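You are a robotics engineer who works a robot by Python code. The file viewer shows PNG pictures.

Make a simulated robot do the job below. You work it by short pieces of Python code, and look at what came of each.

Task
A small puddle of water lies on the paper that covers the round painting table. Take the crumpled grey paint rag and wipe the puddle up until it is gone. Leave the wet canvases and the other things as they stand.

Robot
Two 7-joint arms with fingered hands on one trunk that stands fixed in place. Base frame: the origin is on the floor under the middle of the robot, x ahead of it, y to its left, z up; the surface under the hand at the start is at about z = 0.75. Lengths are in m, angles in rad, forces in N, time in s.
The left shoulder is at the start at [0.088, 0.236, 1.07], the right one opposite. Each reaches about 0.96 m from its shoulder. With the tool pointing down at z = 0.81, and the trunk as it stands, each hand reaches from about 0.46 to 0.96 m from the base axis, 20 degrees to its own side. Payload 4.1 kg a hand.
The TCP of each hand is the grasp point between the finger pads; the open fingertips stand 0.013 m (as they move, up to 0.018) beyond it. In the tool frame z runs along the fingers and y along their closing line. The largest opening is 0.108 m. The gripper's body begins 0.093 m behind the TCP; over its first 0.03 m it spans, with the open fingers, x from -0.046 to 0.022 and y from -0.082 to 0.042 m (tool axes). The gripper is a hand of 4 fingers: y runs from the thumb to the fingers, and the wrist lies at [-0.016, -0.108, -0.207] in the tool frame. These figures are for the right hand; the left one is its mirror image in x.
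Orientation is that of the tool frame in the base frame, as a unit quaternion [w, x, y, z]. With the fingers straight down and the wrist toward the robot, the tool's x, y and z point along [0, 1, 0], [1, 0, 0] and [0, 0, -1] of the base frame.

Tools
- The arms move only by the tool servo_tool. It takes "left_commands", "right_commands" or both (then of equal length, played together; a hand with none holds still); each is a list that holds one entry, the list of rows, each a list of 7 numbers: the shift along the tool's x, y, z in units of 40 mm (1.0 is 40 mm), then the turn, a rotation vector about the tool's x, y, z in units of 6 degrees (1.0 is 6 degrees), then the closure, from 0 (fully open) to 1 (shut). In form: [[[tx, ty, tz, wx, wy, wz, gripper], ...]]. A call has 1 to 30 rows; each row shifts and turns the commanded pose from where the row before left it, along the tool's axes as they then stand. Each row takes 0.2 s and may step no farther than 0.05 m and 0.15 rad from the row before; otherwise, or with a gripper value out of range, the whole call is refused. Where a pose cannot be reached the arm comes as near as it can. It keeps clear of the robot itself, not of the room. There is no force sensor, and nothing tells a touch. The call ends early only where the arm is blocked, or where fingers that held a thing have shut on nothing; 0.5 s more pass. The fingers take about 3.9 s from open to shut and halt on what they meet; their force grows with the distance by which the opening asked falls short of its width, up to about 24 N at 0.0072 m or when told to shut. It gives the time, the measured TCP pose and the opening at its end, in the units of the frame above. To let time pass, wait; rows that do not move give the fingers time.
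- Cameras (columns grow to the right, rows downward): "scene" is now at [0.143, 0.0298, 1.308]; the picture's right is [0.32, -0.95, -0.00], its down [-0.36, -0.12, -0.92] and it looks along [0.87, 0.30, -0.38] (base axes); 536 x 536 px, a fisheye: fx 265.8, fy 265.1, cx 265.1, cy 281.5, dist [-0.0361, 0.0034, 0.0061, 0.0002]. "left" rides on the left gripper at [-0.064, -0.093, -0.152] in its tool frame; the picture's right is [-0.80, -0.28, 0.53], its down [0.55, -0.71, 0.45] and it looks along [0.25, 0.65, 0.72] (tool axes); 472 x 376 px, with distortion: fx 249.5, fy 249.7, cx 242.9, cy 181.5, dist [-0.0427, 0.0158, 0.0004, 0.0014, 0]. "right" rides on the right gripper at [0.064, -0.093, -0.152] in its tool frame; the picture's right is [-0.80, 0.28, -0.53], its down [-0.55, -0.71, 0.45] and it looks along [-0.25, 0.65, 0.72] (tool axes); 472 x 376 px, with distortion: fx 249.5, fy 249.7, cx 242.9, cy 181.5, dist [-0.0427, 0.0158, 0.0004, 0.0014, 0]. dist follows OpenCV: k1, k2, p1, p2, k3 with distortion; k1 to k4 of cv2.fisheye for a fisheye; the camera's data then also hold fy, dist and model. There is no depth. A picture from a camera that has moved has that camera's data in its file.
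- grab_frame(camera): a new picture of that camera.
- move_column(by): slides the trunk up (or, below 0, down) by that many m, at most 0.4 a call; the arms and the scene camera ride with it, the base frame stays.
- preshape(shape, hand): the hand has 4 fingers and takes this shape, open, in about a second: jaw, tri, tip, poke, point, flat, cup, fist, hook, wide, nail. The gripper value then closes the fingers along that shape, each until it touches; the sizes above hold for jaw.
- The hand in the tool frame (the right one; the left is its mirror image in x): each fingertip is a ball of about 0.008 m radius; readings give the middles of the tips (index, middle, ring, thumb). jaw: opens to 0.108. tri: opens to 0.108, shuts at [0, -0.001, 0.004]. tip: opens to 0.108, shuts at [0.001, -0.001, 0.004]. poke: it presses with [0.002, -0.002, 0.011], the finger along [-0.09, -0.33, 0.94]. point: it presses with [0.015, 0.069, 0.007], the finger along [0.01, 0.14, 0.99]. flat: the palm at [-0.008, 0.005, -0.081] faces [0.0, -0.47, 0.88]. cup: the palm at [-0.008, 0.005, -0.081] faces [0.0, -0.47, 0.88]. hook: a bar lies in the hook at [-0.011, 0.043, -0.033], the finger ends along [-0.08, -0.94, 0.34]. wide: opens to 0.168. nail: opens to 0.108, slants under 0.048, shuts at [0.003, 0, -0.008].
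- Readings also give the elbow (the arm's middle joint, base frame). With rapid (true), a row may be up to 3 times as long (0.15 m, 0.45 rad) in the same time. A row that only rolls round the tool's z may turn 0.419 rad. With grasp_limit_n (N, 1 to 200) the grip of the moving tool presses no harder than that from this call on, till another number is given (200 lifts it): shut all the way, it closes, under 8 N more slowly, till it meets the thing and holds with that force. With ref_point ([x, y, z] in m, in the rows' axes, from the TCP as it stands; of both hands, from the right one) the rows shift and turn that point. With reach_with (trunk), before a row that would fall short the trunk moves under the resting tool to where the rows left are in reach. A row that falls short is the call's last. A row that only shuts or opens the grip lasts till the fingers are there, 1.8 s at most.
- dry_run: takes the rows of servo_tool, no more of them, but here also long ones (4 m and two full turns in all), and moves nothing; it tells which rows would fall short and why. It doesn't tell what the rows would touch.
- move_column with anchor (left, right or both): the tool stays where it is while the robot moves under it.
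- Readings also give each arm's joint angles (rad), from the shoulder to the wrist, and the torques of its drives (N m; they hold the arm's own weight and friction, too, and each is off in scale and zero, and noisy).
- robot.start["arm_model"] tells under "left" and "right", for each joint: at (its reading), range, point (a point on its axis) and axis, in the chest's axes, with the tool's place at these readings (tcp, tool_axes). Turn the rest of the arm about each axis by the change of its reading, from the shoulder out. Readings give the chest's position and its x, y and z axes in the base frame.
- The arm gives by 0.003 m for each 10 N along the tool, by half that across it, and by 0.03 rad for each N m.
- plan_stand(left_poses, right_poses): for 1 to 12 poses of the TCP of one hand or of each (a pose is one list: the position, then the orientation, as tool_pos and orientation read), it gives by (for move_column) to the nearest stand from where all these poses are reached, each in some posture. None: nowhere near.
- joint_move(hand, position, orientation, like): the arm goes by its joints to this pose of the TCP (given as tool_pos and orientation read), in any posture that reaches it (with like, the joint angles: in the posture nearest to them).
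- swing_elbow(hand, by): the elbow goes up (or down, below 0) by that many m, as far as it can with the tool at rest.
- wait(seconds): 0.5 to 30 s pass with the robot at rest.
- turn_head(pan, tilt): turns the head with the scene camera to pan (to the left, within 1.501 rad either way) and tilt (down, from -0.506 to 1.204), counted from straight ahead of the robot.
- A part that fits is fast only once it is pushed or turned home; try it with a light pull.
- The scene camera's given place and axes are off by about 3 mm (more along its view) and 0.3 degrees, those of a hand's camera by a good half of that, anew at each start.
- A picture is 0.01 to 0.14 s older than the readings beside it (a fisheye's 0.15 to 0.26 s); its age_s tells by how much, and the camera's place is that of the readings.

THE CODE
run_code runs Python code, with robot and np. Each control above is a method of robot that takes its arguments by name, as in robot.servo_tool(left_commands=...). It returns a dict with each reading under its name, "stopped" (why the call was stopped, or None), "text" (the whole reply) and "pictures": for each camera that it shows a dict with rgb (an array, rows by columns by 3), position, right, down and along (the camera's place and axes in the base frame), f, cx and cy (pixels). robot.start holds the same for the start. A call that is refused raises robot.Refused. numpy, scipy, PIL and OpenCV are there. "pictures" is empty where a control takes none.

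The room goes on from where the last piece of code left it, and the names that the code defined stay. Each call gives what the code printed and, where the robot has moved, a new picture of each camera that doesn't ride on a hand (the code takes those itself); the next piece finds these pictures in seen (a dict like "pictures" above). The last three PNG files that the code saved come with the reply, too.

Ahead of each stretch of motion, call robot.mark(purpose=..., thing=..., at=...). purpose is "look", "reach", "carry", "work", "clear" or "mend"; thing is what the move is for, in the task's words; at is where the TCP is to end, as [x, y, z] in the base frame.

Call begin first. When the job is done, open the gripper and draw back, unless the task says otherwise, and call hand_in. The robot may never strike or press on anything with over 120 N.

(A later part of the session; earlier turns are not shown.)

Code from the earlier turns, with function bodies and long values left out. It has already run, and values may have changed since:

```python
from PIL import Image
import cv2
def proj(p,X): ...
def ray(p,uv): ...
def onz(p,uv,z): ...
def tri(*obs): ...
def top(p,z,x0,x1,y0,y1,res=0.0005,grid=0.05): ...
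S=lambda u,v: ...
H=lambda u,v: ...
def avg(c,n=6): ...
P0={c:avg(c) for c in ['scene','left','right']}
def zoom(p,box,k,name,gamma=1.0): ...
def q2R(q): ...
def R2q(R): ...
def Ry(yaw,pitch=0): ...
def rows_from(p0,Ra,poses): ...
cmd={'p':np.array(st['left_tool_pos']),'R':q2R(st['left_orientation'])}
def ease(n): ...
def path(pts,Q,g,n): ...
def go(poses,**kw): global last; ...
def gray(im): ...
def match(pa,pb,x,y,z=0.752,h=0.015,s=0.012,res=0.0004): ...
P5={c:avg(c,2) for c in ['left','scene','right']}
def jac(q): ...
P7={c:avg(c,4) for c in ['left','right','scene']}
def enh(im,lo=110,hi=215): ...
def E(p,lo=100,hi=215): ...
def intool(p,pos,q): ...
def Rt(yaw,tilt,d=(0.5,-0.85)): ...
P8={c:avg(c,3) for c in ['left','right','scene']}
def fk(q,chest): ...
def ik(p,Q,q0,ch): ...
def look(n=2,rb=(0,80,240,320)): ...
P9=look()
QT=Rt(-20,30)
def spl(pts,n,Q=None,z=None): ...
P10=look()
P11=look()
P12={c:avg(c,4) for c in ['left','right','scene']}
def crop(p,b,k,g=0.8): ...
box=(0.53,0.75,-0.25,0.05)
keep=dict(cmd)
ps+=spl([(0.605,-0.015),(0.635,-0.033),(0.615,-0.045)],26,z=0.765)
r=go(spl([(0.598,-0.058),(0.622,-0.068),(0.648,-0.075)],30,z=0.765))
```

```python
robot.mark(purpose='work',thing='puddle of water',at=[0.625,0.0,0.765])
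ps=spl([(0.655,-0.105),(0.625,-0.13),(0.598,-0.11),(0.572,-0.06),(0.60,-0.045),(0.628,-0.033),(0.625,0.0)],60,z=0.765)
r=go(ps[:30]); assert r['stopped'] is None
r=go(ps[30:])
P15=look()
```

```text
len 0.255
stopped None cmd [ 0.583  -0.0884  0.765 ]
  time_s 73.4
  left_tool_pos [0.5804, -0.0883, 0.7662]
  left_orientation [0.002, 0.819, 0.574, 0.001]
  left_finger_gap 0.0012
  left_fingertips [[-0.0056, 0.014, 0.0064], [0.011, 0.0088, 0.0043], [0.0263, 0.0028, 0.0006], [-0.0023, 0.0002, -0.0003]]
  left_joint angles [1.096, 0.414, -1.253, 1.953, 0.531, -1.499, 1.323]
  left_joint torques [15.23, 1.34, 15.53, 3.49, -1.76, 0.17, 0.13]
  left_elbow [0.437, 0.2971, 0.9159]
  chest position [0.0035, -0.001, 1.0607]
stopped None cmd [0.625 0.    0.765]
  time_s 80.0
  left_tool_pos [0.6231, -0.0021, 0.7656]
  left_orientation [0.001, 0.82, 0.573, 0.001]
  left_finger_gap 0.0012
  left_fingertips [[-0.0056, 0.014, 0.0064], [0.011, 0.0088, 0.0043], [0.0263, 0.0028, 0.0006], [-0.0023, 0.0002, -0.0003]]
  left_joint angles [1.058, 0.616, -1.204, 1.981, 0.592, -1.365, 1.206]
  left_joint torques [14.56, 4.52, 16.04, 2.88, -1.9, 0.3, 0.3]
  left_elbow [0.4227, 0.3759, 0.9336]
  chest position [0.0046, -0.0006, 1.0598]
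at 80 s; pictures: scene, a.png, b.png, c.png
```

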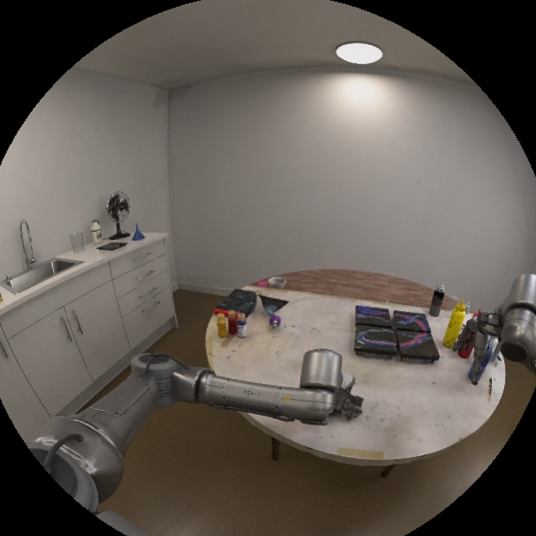

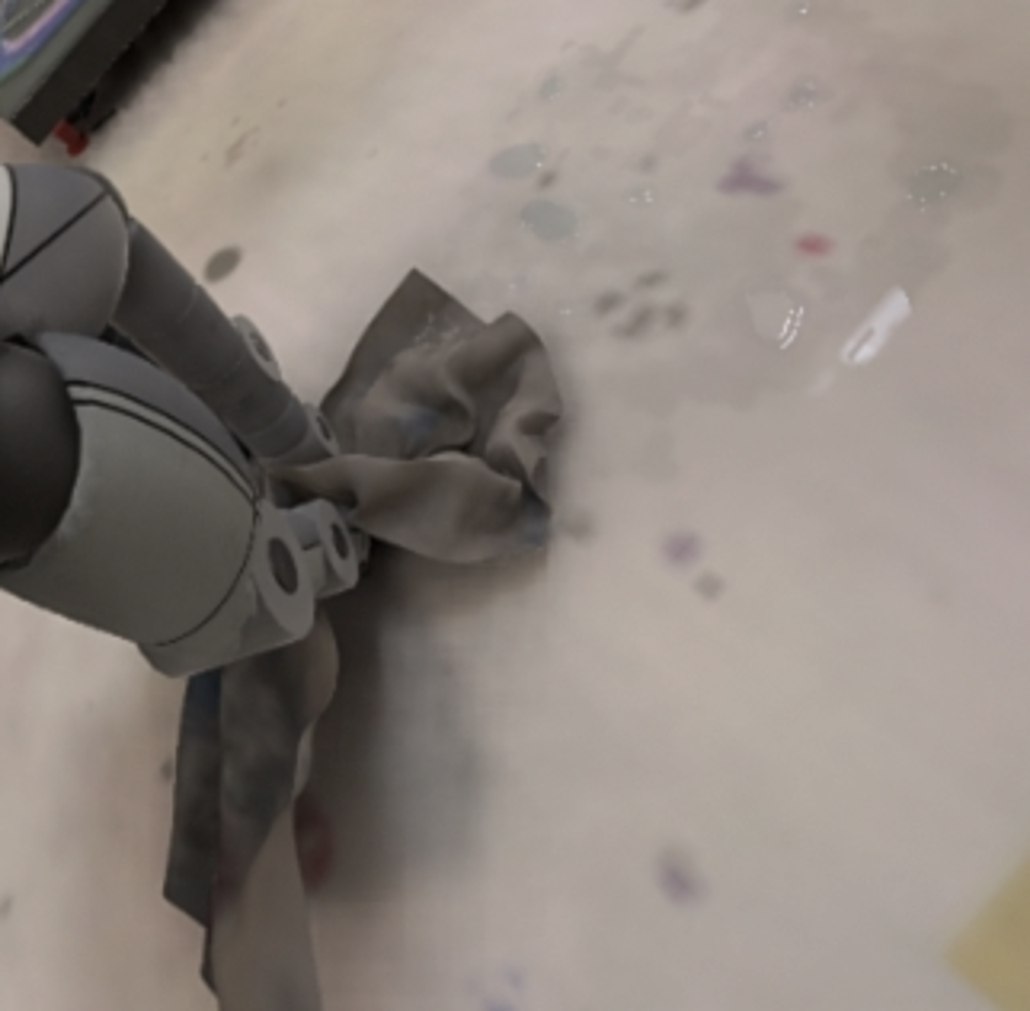

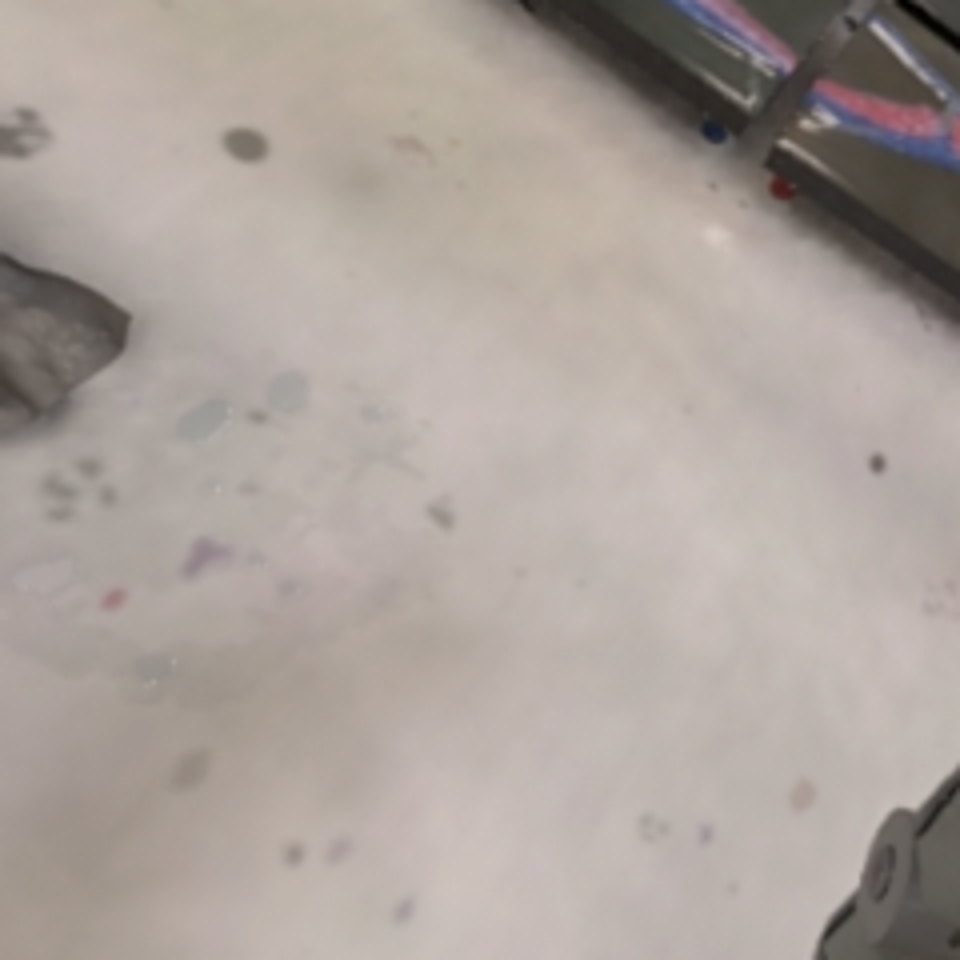

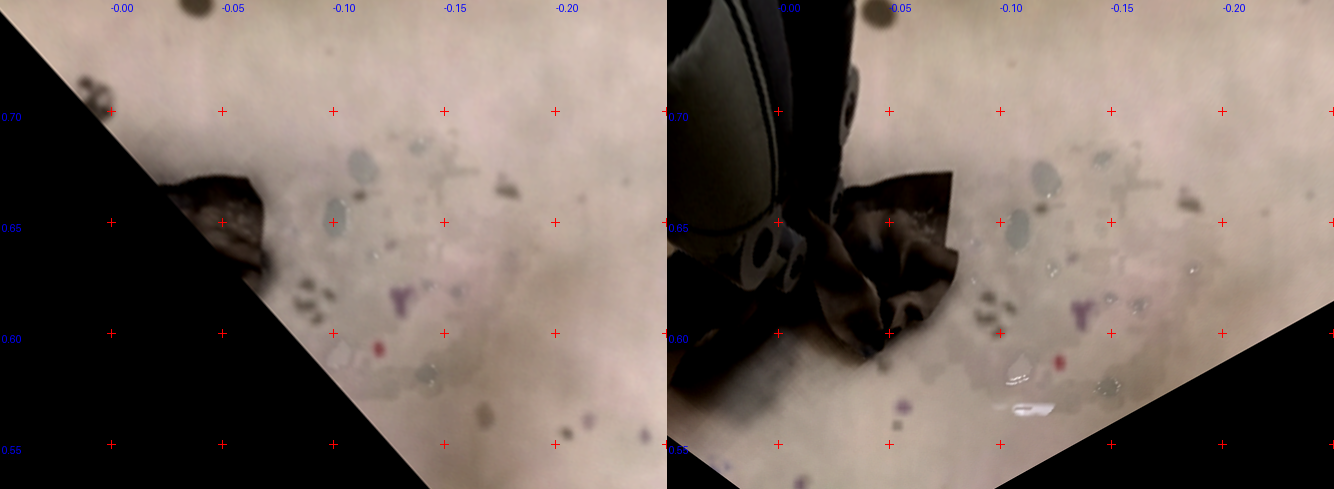

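```python
PA={c:avg(c,6) for c in ['left','right']}
r=robot.wait(seconds=12)
PB={c:avg(c,6) for c in ['left','right']}
Image.fromarray(np.hstack([crop(p['left'],(180,50,472,376),3) for p in (PA,PB)])).save('a.png')
def ratio(a,b,s=0.7,k=1200):
    A=cv2.GaussianBlur(gray(a),(0,0),s)+3;B=cv2.GaussianBlur(gray(b),(0,0),s)+3
    q=B/A;q/=np.median(q);return np.clip(128+(q-1)*k,0,255).astype(np.uint8)
Image.fromarray(ratio(PA['left']['rgb'],PB['left']['rgb'])).crop((180,50,472,376)).resize((876,978),Image.BICUBIC).save('b.png')
def wetmap(p,ref=P0['right'],res=0.0004): return ratio(top(ref,0.753,*box,res,0),top(p,0.753,*box,res,0),2,1500)
Image.fromarray(np.hstack([wetmap(PA['right']),wetmap(PB['right'])])).save('c.png')
```

```text
at 92 s; pictures: scene, a.png, b.png, c.png
```

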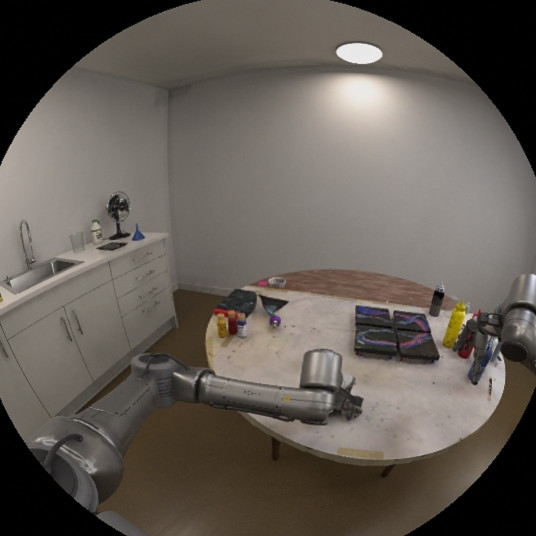

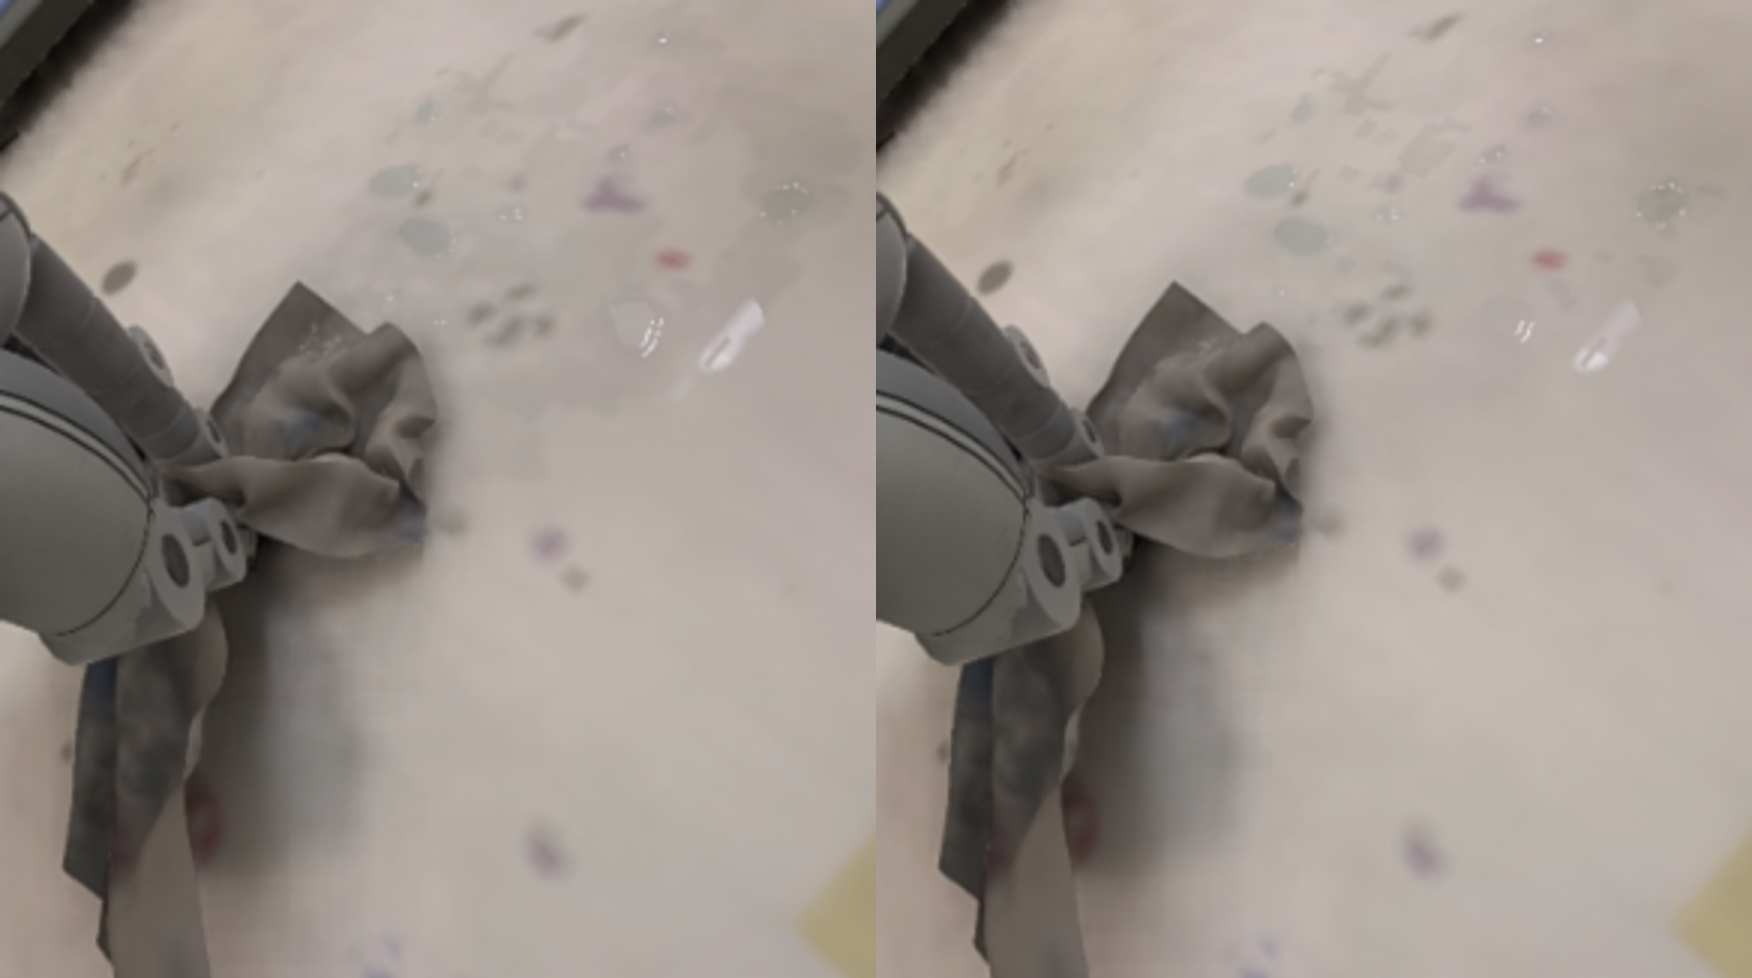

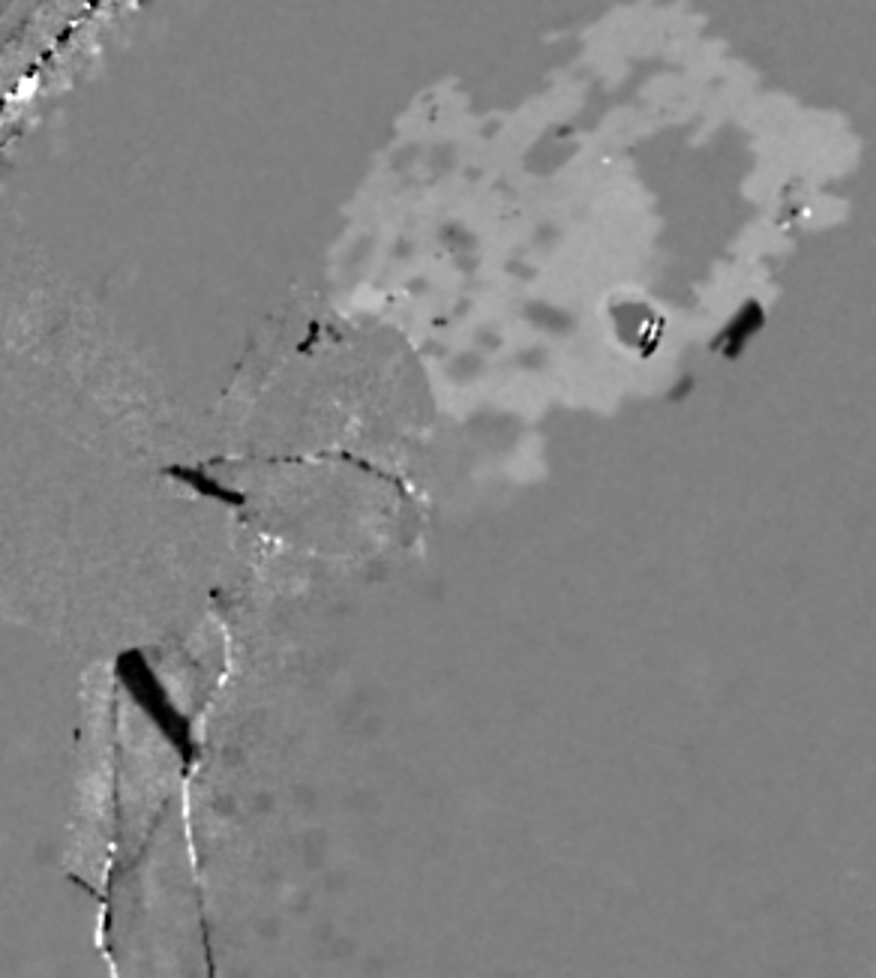

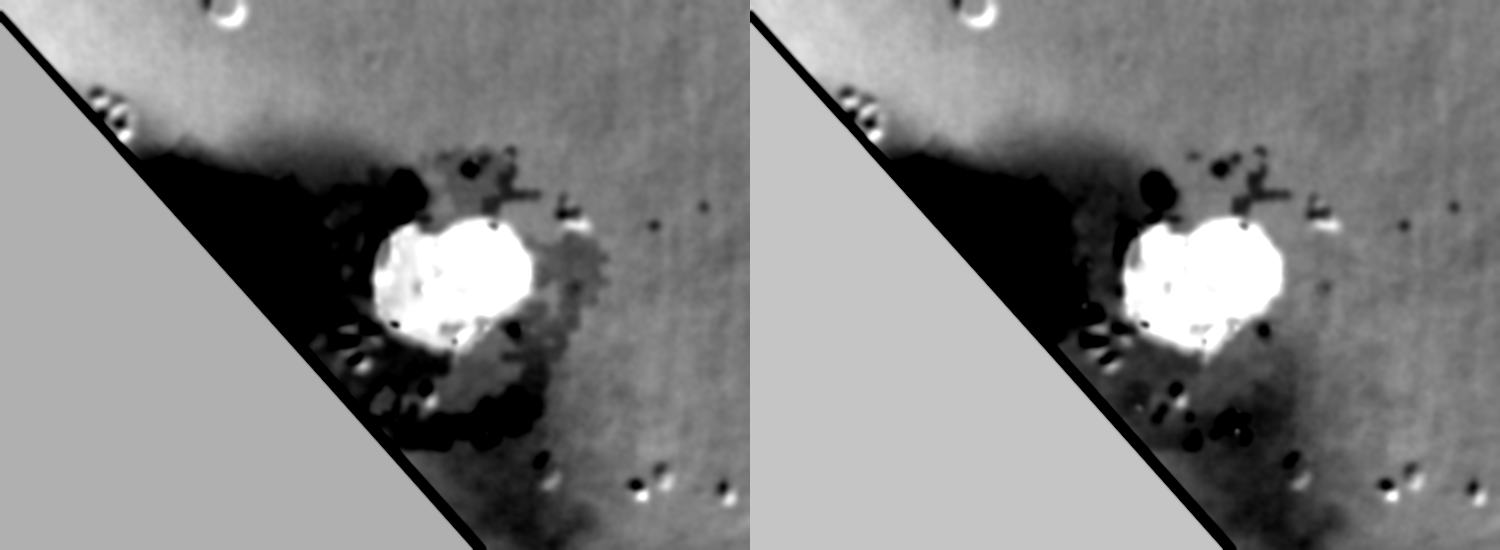

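```python
robot.mark(purpose='work',thing='puddle of water',at=[0.70,-0.155,0.768])
ps=path([[0.628,-0.015,0.795],[0.675,-0.12,0.797]],QT,1.0,8)
ps+=[(np.array(p),QT,1.0) for p in [(0.684,-0.133,0.787),(0.69,-0.142,0.777),(0.695,-0.149,0.770),(0.70,-0.155,0.768)]]
r=go(ps)
def look(n=3):
    Pp={c:avg(c,n) for c in ['left','right']}
    zoom(Pp['left'],(130,60,472,376),3.2,'a.png',0.8)
    def G(p): q=dict(p);q['rgb']=(255*np.clip(p['rgb']/215.,0,1)**0.9).astype(np.uint8);return q
    Image.fromarray(np.hstack([top(G(Pp['right']),0.755,*box,0.0004),top(G(Pp['left']),0.752,*box,0.0004)])).save('c.png')
    return Pp
P16=look()
```

```text
stopped None cmd [ 0.7   -0.155  0.768]
  time_s 95.1
  left_tool_pos [0.6994, -0.1567, 0.7697]
  left_orientation [0.257, 0.793, 0.552, 0.021]
  left_finger_gap 0.0011
  left_fingertips [[-0.0056, 0.014, 0.0064], [0.011, 0.0088, 0.0043], [0.0263, 0.0028, 0.0006], [-0.0023, 0.0002, -0.0003]]
  left_joint angles [0.939, 0.297, -1.166, 1.566, 0.005, -0.906, 1.422]
  left_joint torques [15.77, 0.59, 14.48, 5.59, -1.81, 0.41, 0.31]
  left_elbow [0.4014, 0.2699, 0.8551]
  chest position [0.004, -0.0015, 1.0607]
at 95 s; pictures: scene, a.png, c.png
```

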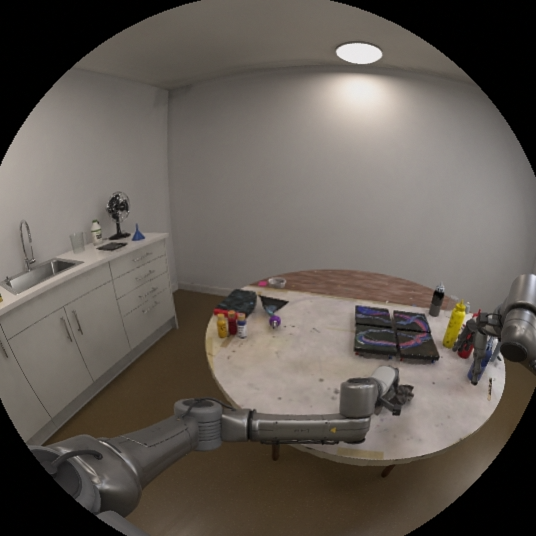

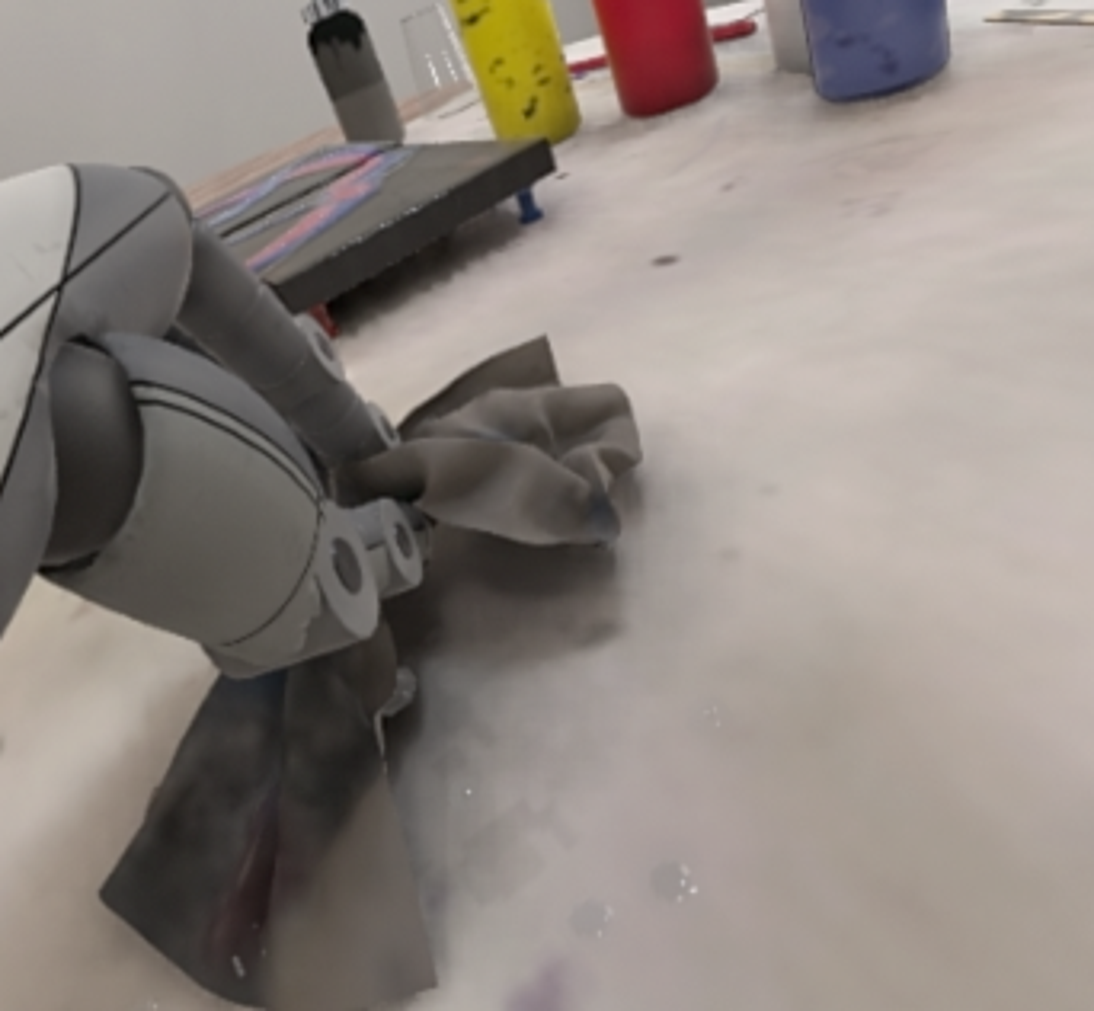

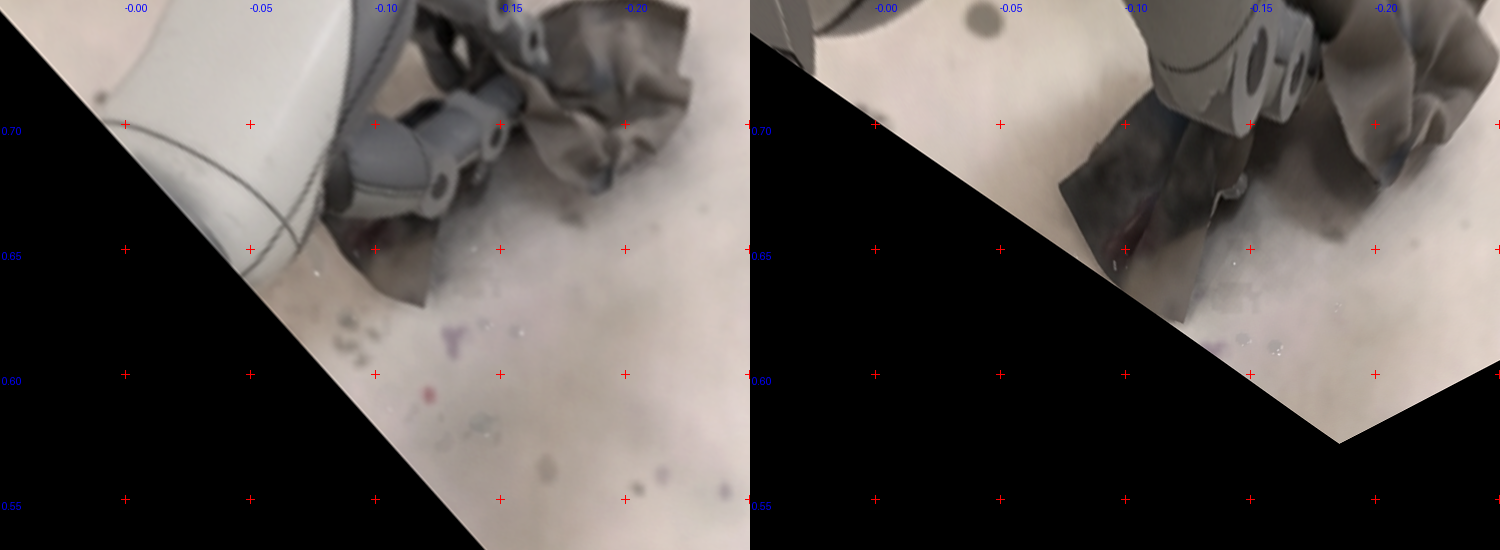

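```python
robot.mark(purpose='work',thing='puddle of water',at=[0.60,-0.212,0.768])
r=go(spl([(0.715,-0.17),(0.727,-0.198),(0.71,-0.215)],30,z=0.7675)); assert r['stopped'] is None
r=go(spl([(0.64,-0.222),(0.60,-0.212)],30,z=0.7675))
P17=look()
```

```text
len 0.076
stopped None cmd [ 0.71   -0.215   0.7675]
  time_s 101.7
  left_tool_pos [0.7091, -0.2162, 0.7665]
  left_orientation [0.256, 0.792, 0.554, 0.021]
  left_finger_gap 0.0011
  left_fingertips [[-0.0056, 0.014, 0.0064], [0.011, 0.0088, 0.0043], [0.0263, 0.0028, 0.0006], [-0.0023, 0.0002, -0.0003]]
  left_joint angles [0.998, 0.148, -1.171, 1.382, -0.007, -0.881, 1.435]
  left_joint torques [16.21, -0.07, 13.12, 4.5, -1.63, 0.57, 0.29]
  left_elbow [0.4083, 0.2131, 0.8612]
  chest position [0.0038, -0.0011, 1.0604]
len 0.112
stopped None cmd [ 0.6    -0.212   0.7675]
  time_s 108.2
  left_tool_pos [0.6003, -0.2136, 0.7671]
  left_orientation [0.257, 0.793, 0.552, 0.021]
  left_finger_gap 0.0011
  left_fingertips [[-0.0056, 0.014, 0.0064], [0.011, 0.0088, 0.0043], [0.0261, 0.0029, 0.0007], [-0.0023, 0.0002, -0.0003]]
  left_joint angles [0.869, 0.171, -1.234, 1.716, -0.134, -1.148, 1.47]
  left_joint torques [14.0, -2.03, 13.31, 5.34, -1.67, 0.33, 0.23]
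  left_elbow [0.3824, 0.2314, 0.8201]
  chest position [0.0035, -0.001, 1.0606]
at 108 s; pictures: scene, a.png, c.png
```

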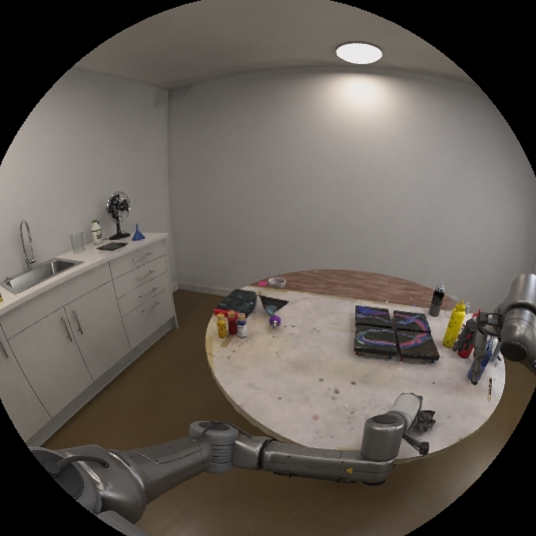

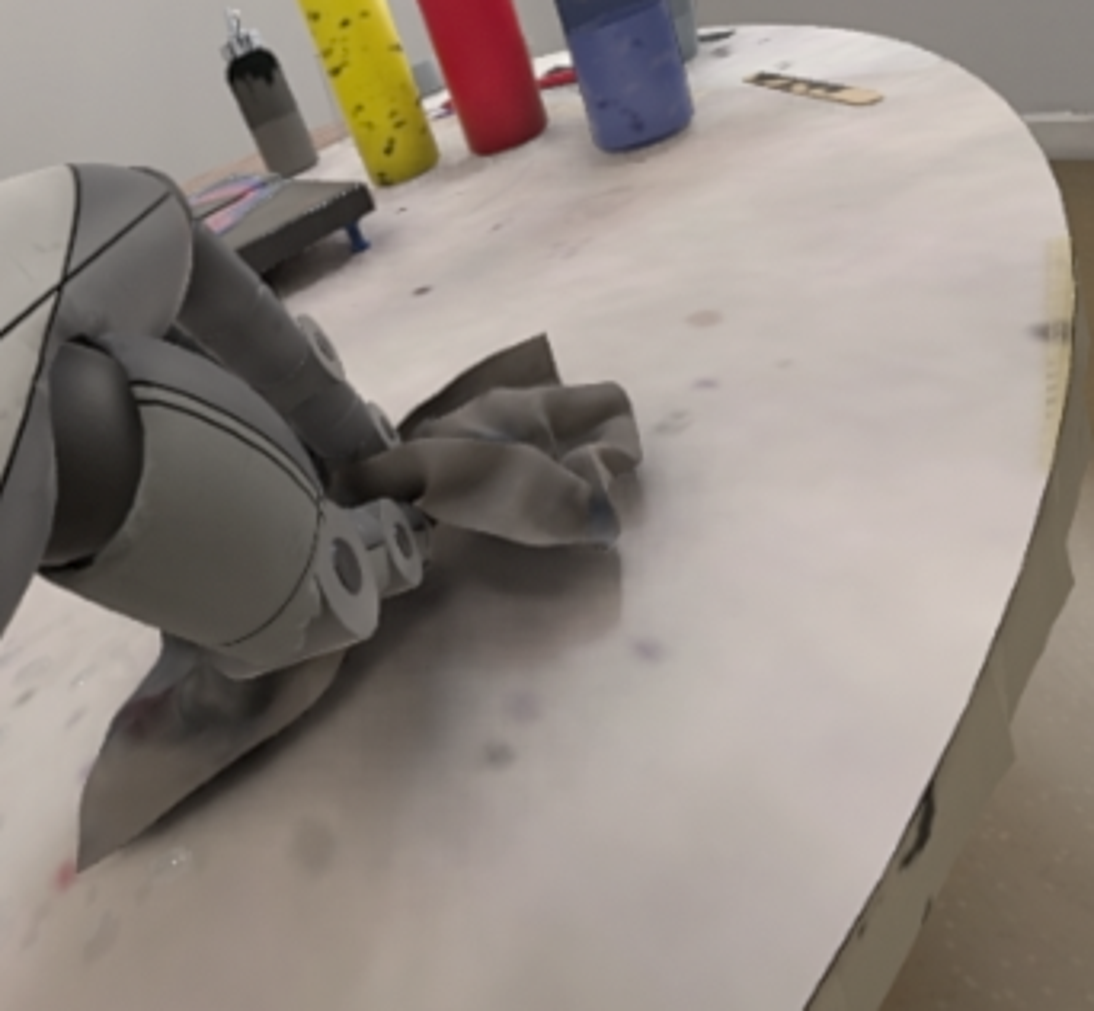

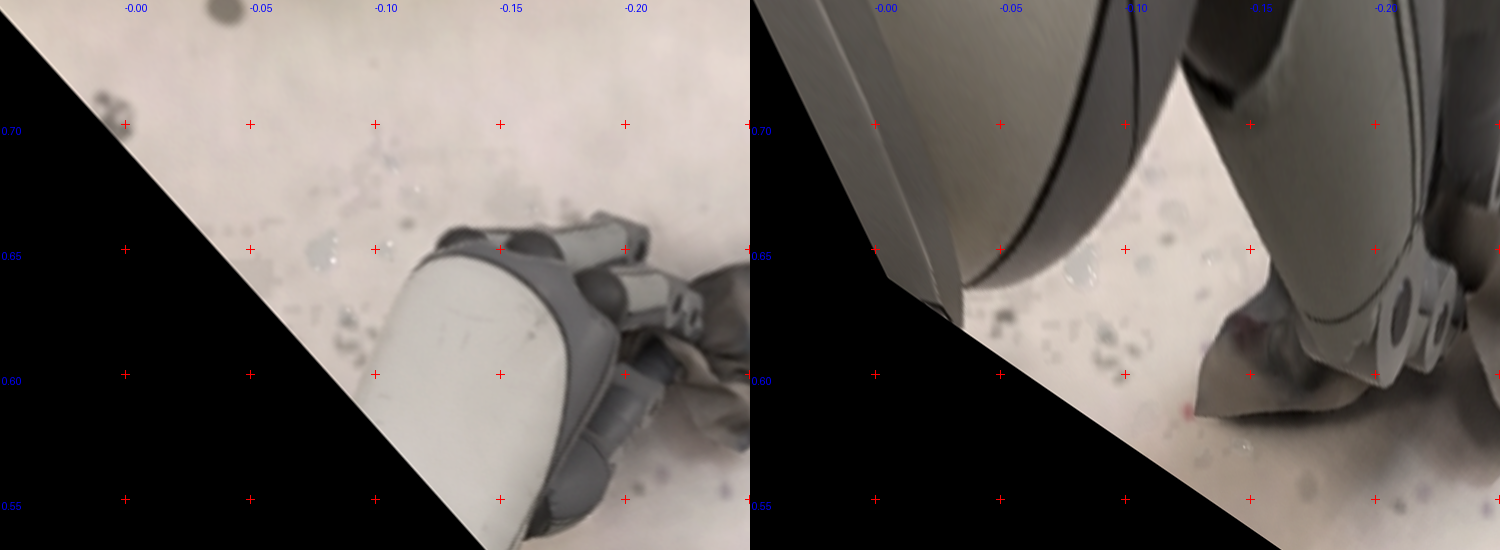

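```python
robot.mark(purpose='work',thing='puddle of water',at=[0.73,-0.165,0.768])
r=go(spl([(0.566,-0.205),(0.575,-0.17),(0.625,-0.152)],30,z=0.7675)); assert r['stopped'] is None
r=go(spl([(0.69,-0.132)],25,z=0.7675))
P18=look()
```

```text
len 0.124
stopped None cmd [ 0.625  -0.152   0.7675]
  time_s 114.7
  left_tool_pos [0.6249, -0.1539, 0.7703]
  left_orientation [0.257, 0.793, 0.552, 0.021]
  left_finger_gap 0.0011
  left_fingertips [[-0.0056, 0.014, 0.0064], [0.011, 0.0088, 0.0043], [0.027, 0.0034, 0.0002], [-0.0023, 0.0002, -0.0003]]
  left_joint angles [0.852, 0.318, -1.199, 1.794, -0.084, -1.082, 1.443]
  left_joint torques [13.54, 0.11, 12.98, 5.35, -1.78, 0.49, 0.35]
  left_elbow [0.3821, 0.2864, 0.8282]
  chest position [0.0043, -0.0016, 1.0601]
len 0.068
stopped None cmd [ 0.69   -0.132   0.7675]
  time_s 120.2
  left_tool_pos [0.6875, -0.1325, 0.7696]
  left_orientation [0.258, 0.793, 0.551, 0.022]
  left_finger_gap 0.0011
  left_fingertips [[-0.0056, 0.014, 0.0064], [0.011, 0.0088, 0.0043], [0.027, 0.0034, 0.0002], [-0.0023, 0.0002, -0.0003]]
  left_joint angles [0.904, 0.354, -1.159, 1.658, 0.002, -0.93, 1.414]
  left_joint torques [15.0, -0.3, 14.2, 4.43, -1.77, 0.42, 0.22]
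  left_elbow [0.3959, 0.2968, 0.8471]
  chest position [0.0053, -0.0016, 1.0583]
at 120 s; pictures: scene, a.png, c.png
```

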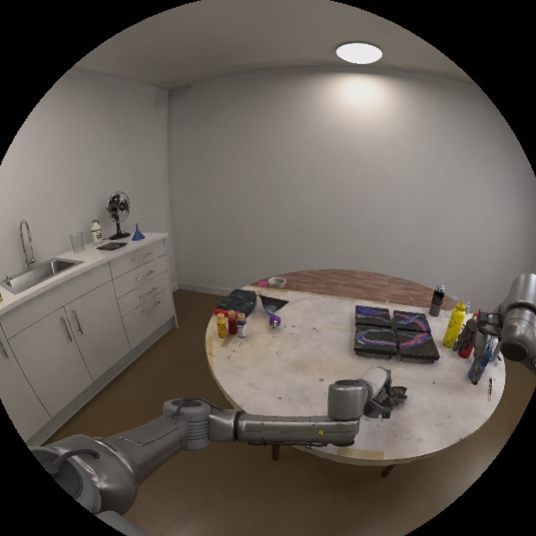

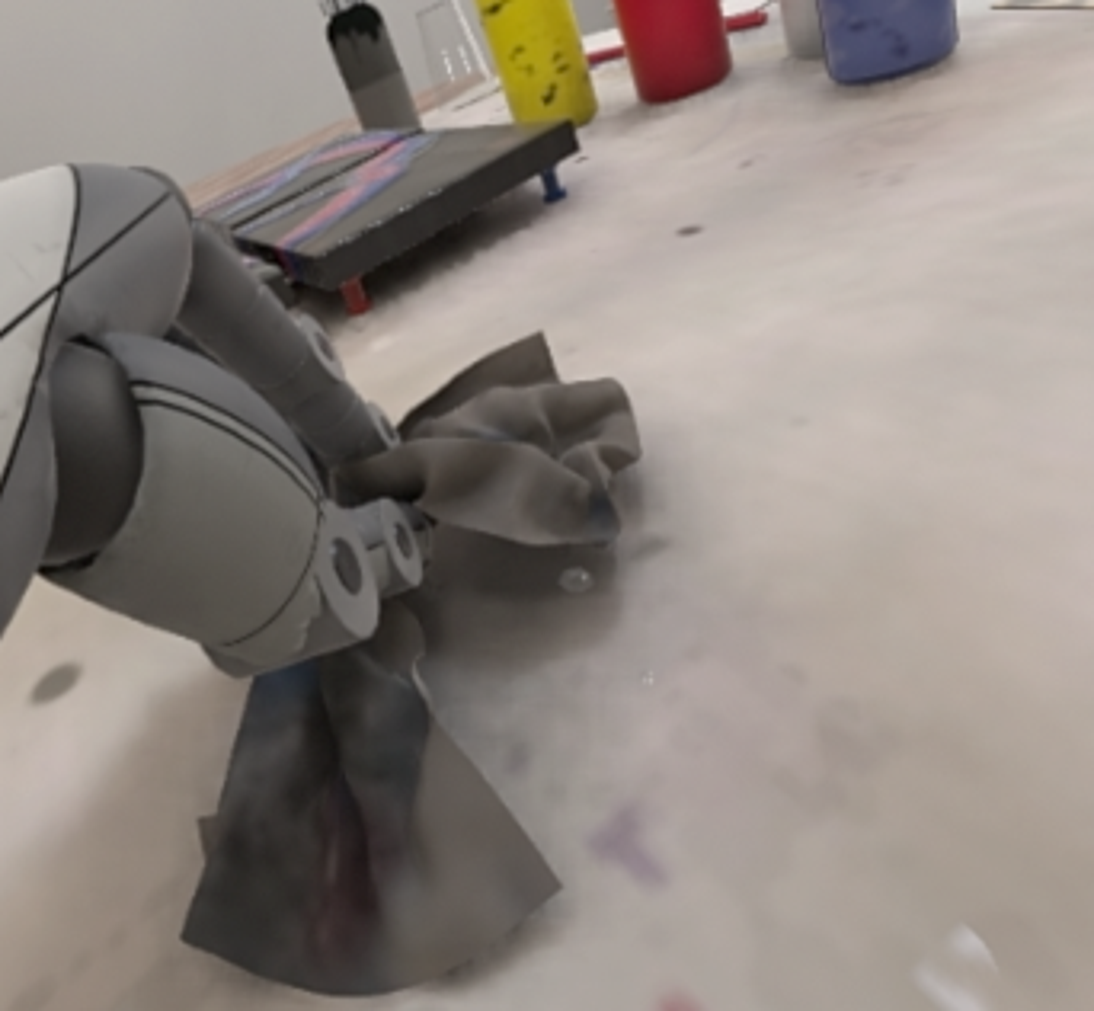

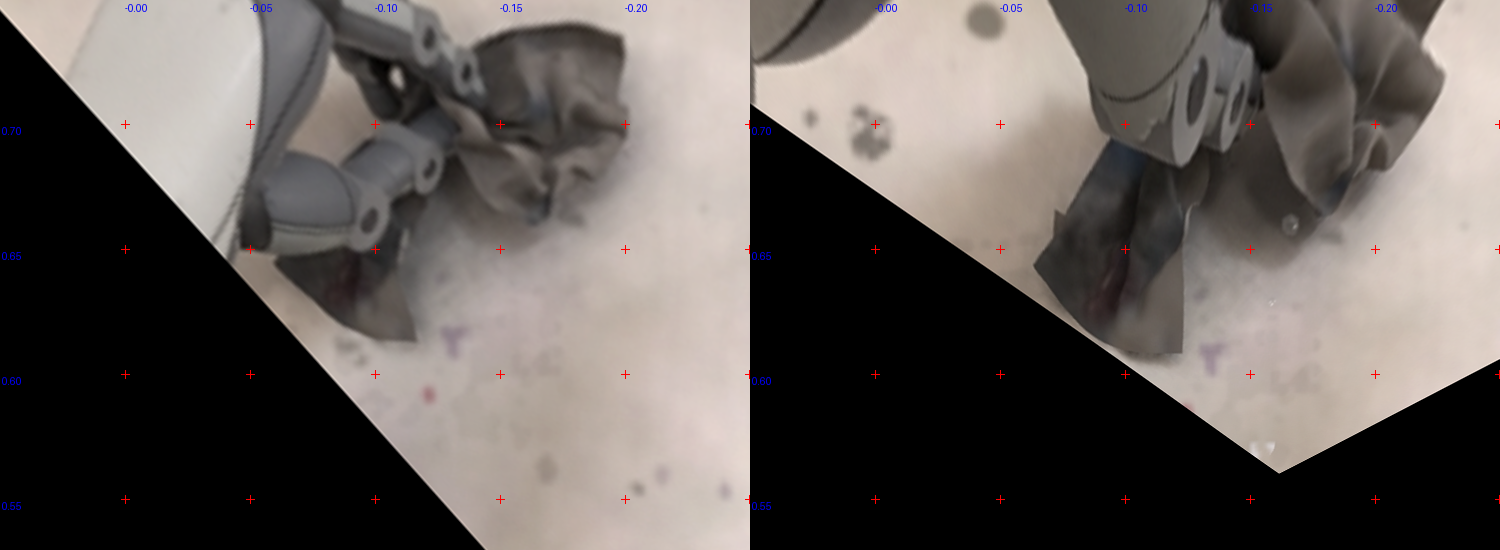

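```python
robot.mark(purpose='work',thing='puddle of water',at=[0.70,-0.225,0.768])
r=go(spl([(0.705,-0.123),(0.735,-0.152)],30,z=0.767)); assert r['stopped'] is None
r=go(spl([(0.715,-0.175),(0.70,-0.225)],24,z=0.767)); assert r['stopped'] is None
robot.mark(purpose='carry',thing='crumpled grey paint rag',at=[0.645,0.04,0.80])
r=go(path([[0.697,-0.21,0.80],[0.67,-0.08,0.82],[0.645,0.04,0.80]],Ry(-20),1.0,12))
P19=look(6)
Image.fromarray(top(E(P19['left'],110,200),0.752,*box,0.00025)).save('b.png')
```

```text
len 0.059
stopped None cmd [ 0.735 -0.152  0.767]
  time_s 126.7
  left_tool_pos [0.7338, -0.1549, 0.7679]
  left_orientation [0.257, 0.792, 0.553, 0.021]
  left_finger_gap 0.0011
  left_fingertips [[-0.0056, 0.014, 0.0064], [0.011, 0.0088, 0.0043], [0.027, 0.0034, 0.0002], [-0.0023, 0.0002, -0.0003]]
  left_joint angles [0.974, 0.281, -1.148, 1.45, 0.047, -0.82, 1.395]
  left_joint torques [16.25, 0.54, 13.85, 5.51, -1.69, 0.57, 0.3]
  left_elbow [0.4119, 0.26, 0.8665]
  chest position [0.0049, -0.001, 1.0604]
len 0.083
stopped None cmd [ 0.7   -0.225  0.767]
  time_s 132.1
  left_tool_pos [0.6968, -0.2274, 0.7695]
  left_orientation [0.257, 0.792, 0.553, 0.021]
  left_finger_gap 0.0011
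  left_fingertips [[-0.0056, 0.014, 0.0064], [0.011, 0.0088, 0.0043], [0.027, 0.0034, 0.0002], [-0.0023, 0.0002, -0.0003]]
  left_joint angles [0.995, 0.131, -1.18, 1.4, -0.021, -0.915, 1.447]
  left_joint torques [15.79, -0.38, 13.13, 5.54, -1.64, 0.43, 0.37]
  left_elbow [0.408, 0.2046, 0.86]
  chest position [0.0048, -0.0013, 1.06]
stopped None cmd [0.645 0.04  0.8  ]
  time_s 135.0
  left_tool_pos [0.6418, 0.0402, 0.8026]
  left_orientation [0.001, 0.819, 0.574, 0.004]
  left_finger_gap 0.0014
  left_fingertips [[-0.0056, 0.014, 0.0064], [0.011, 0.0088, 0.0043], [0.027, 0.0034, 0.0002], [-0.0023, 0.0002, -0.0003]]
  left_joint angles [1.049, 0.696, -1.089, 2.011, 0.679, -1.388, 1.103]
  left_joint torques [16.47, 4.04, 15.15, 2.7, -1.57, 0.26, 0.39]
  left_elbow [0.4114, 0.402, 0.9477]
  chest position [0.0038, -0.0008, 1.0596]
at 135 s; pictures: scene, a.png, c.png, b.png
```

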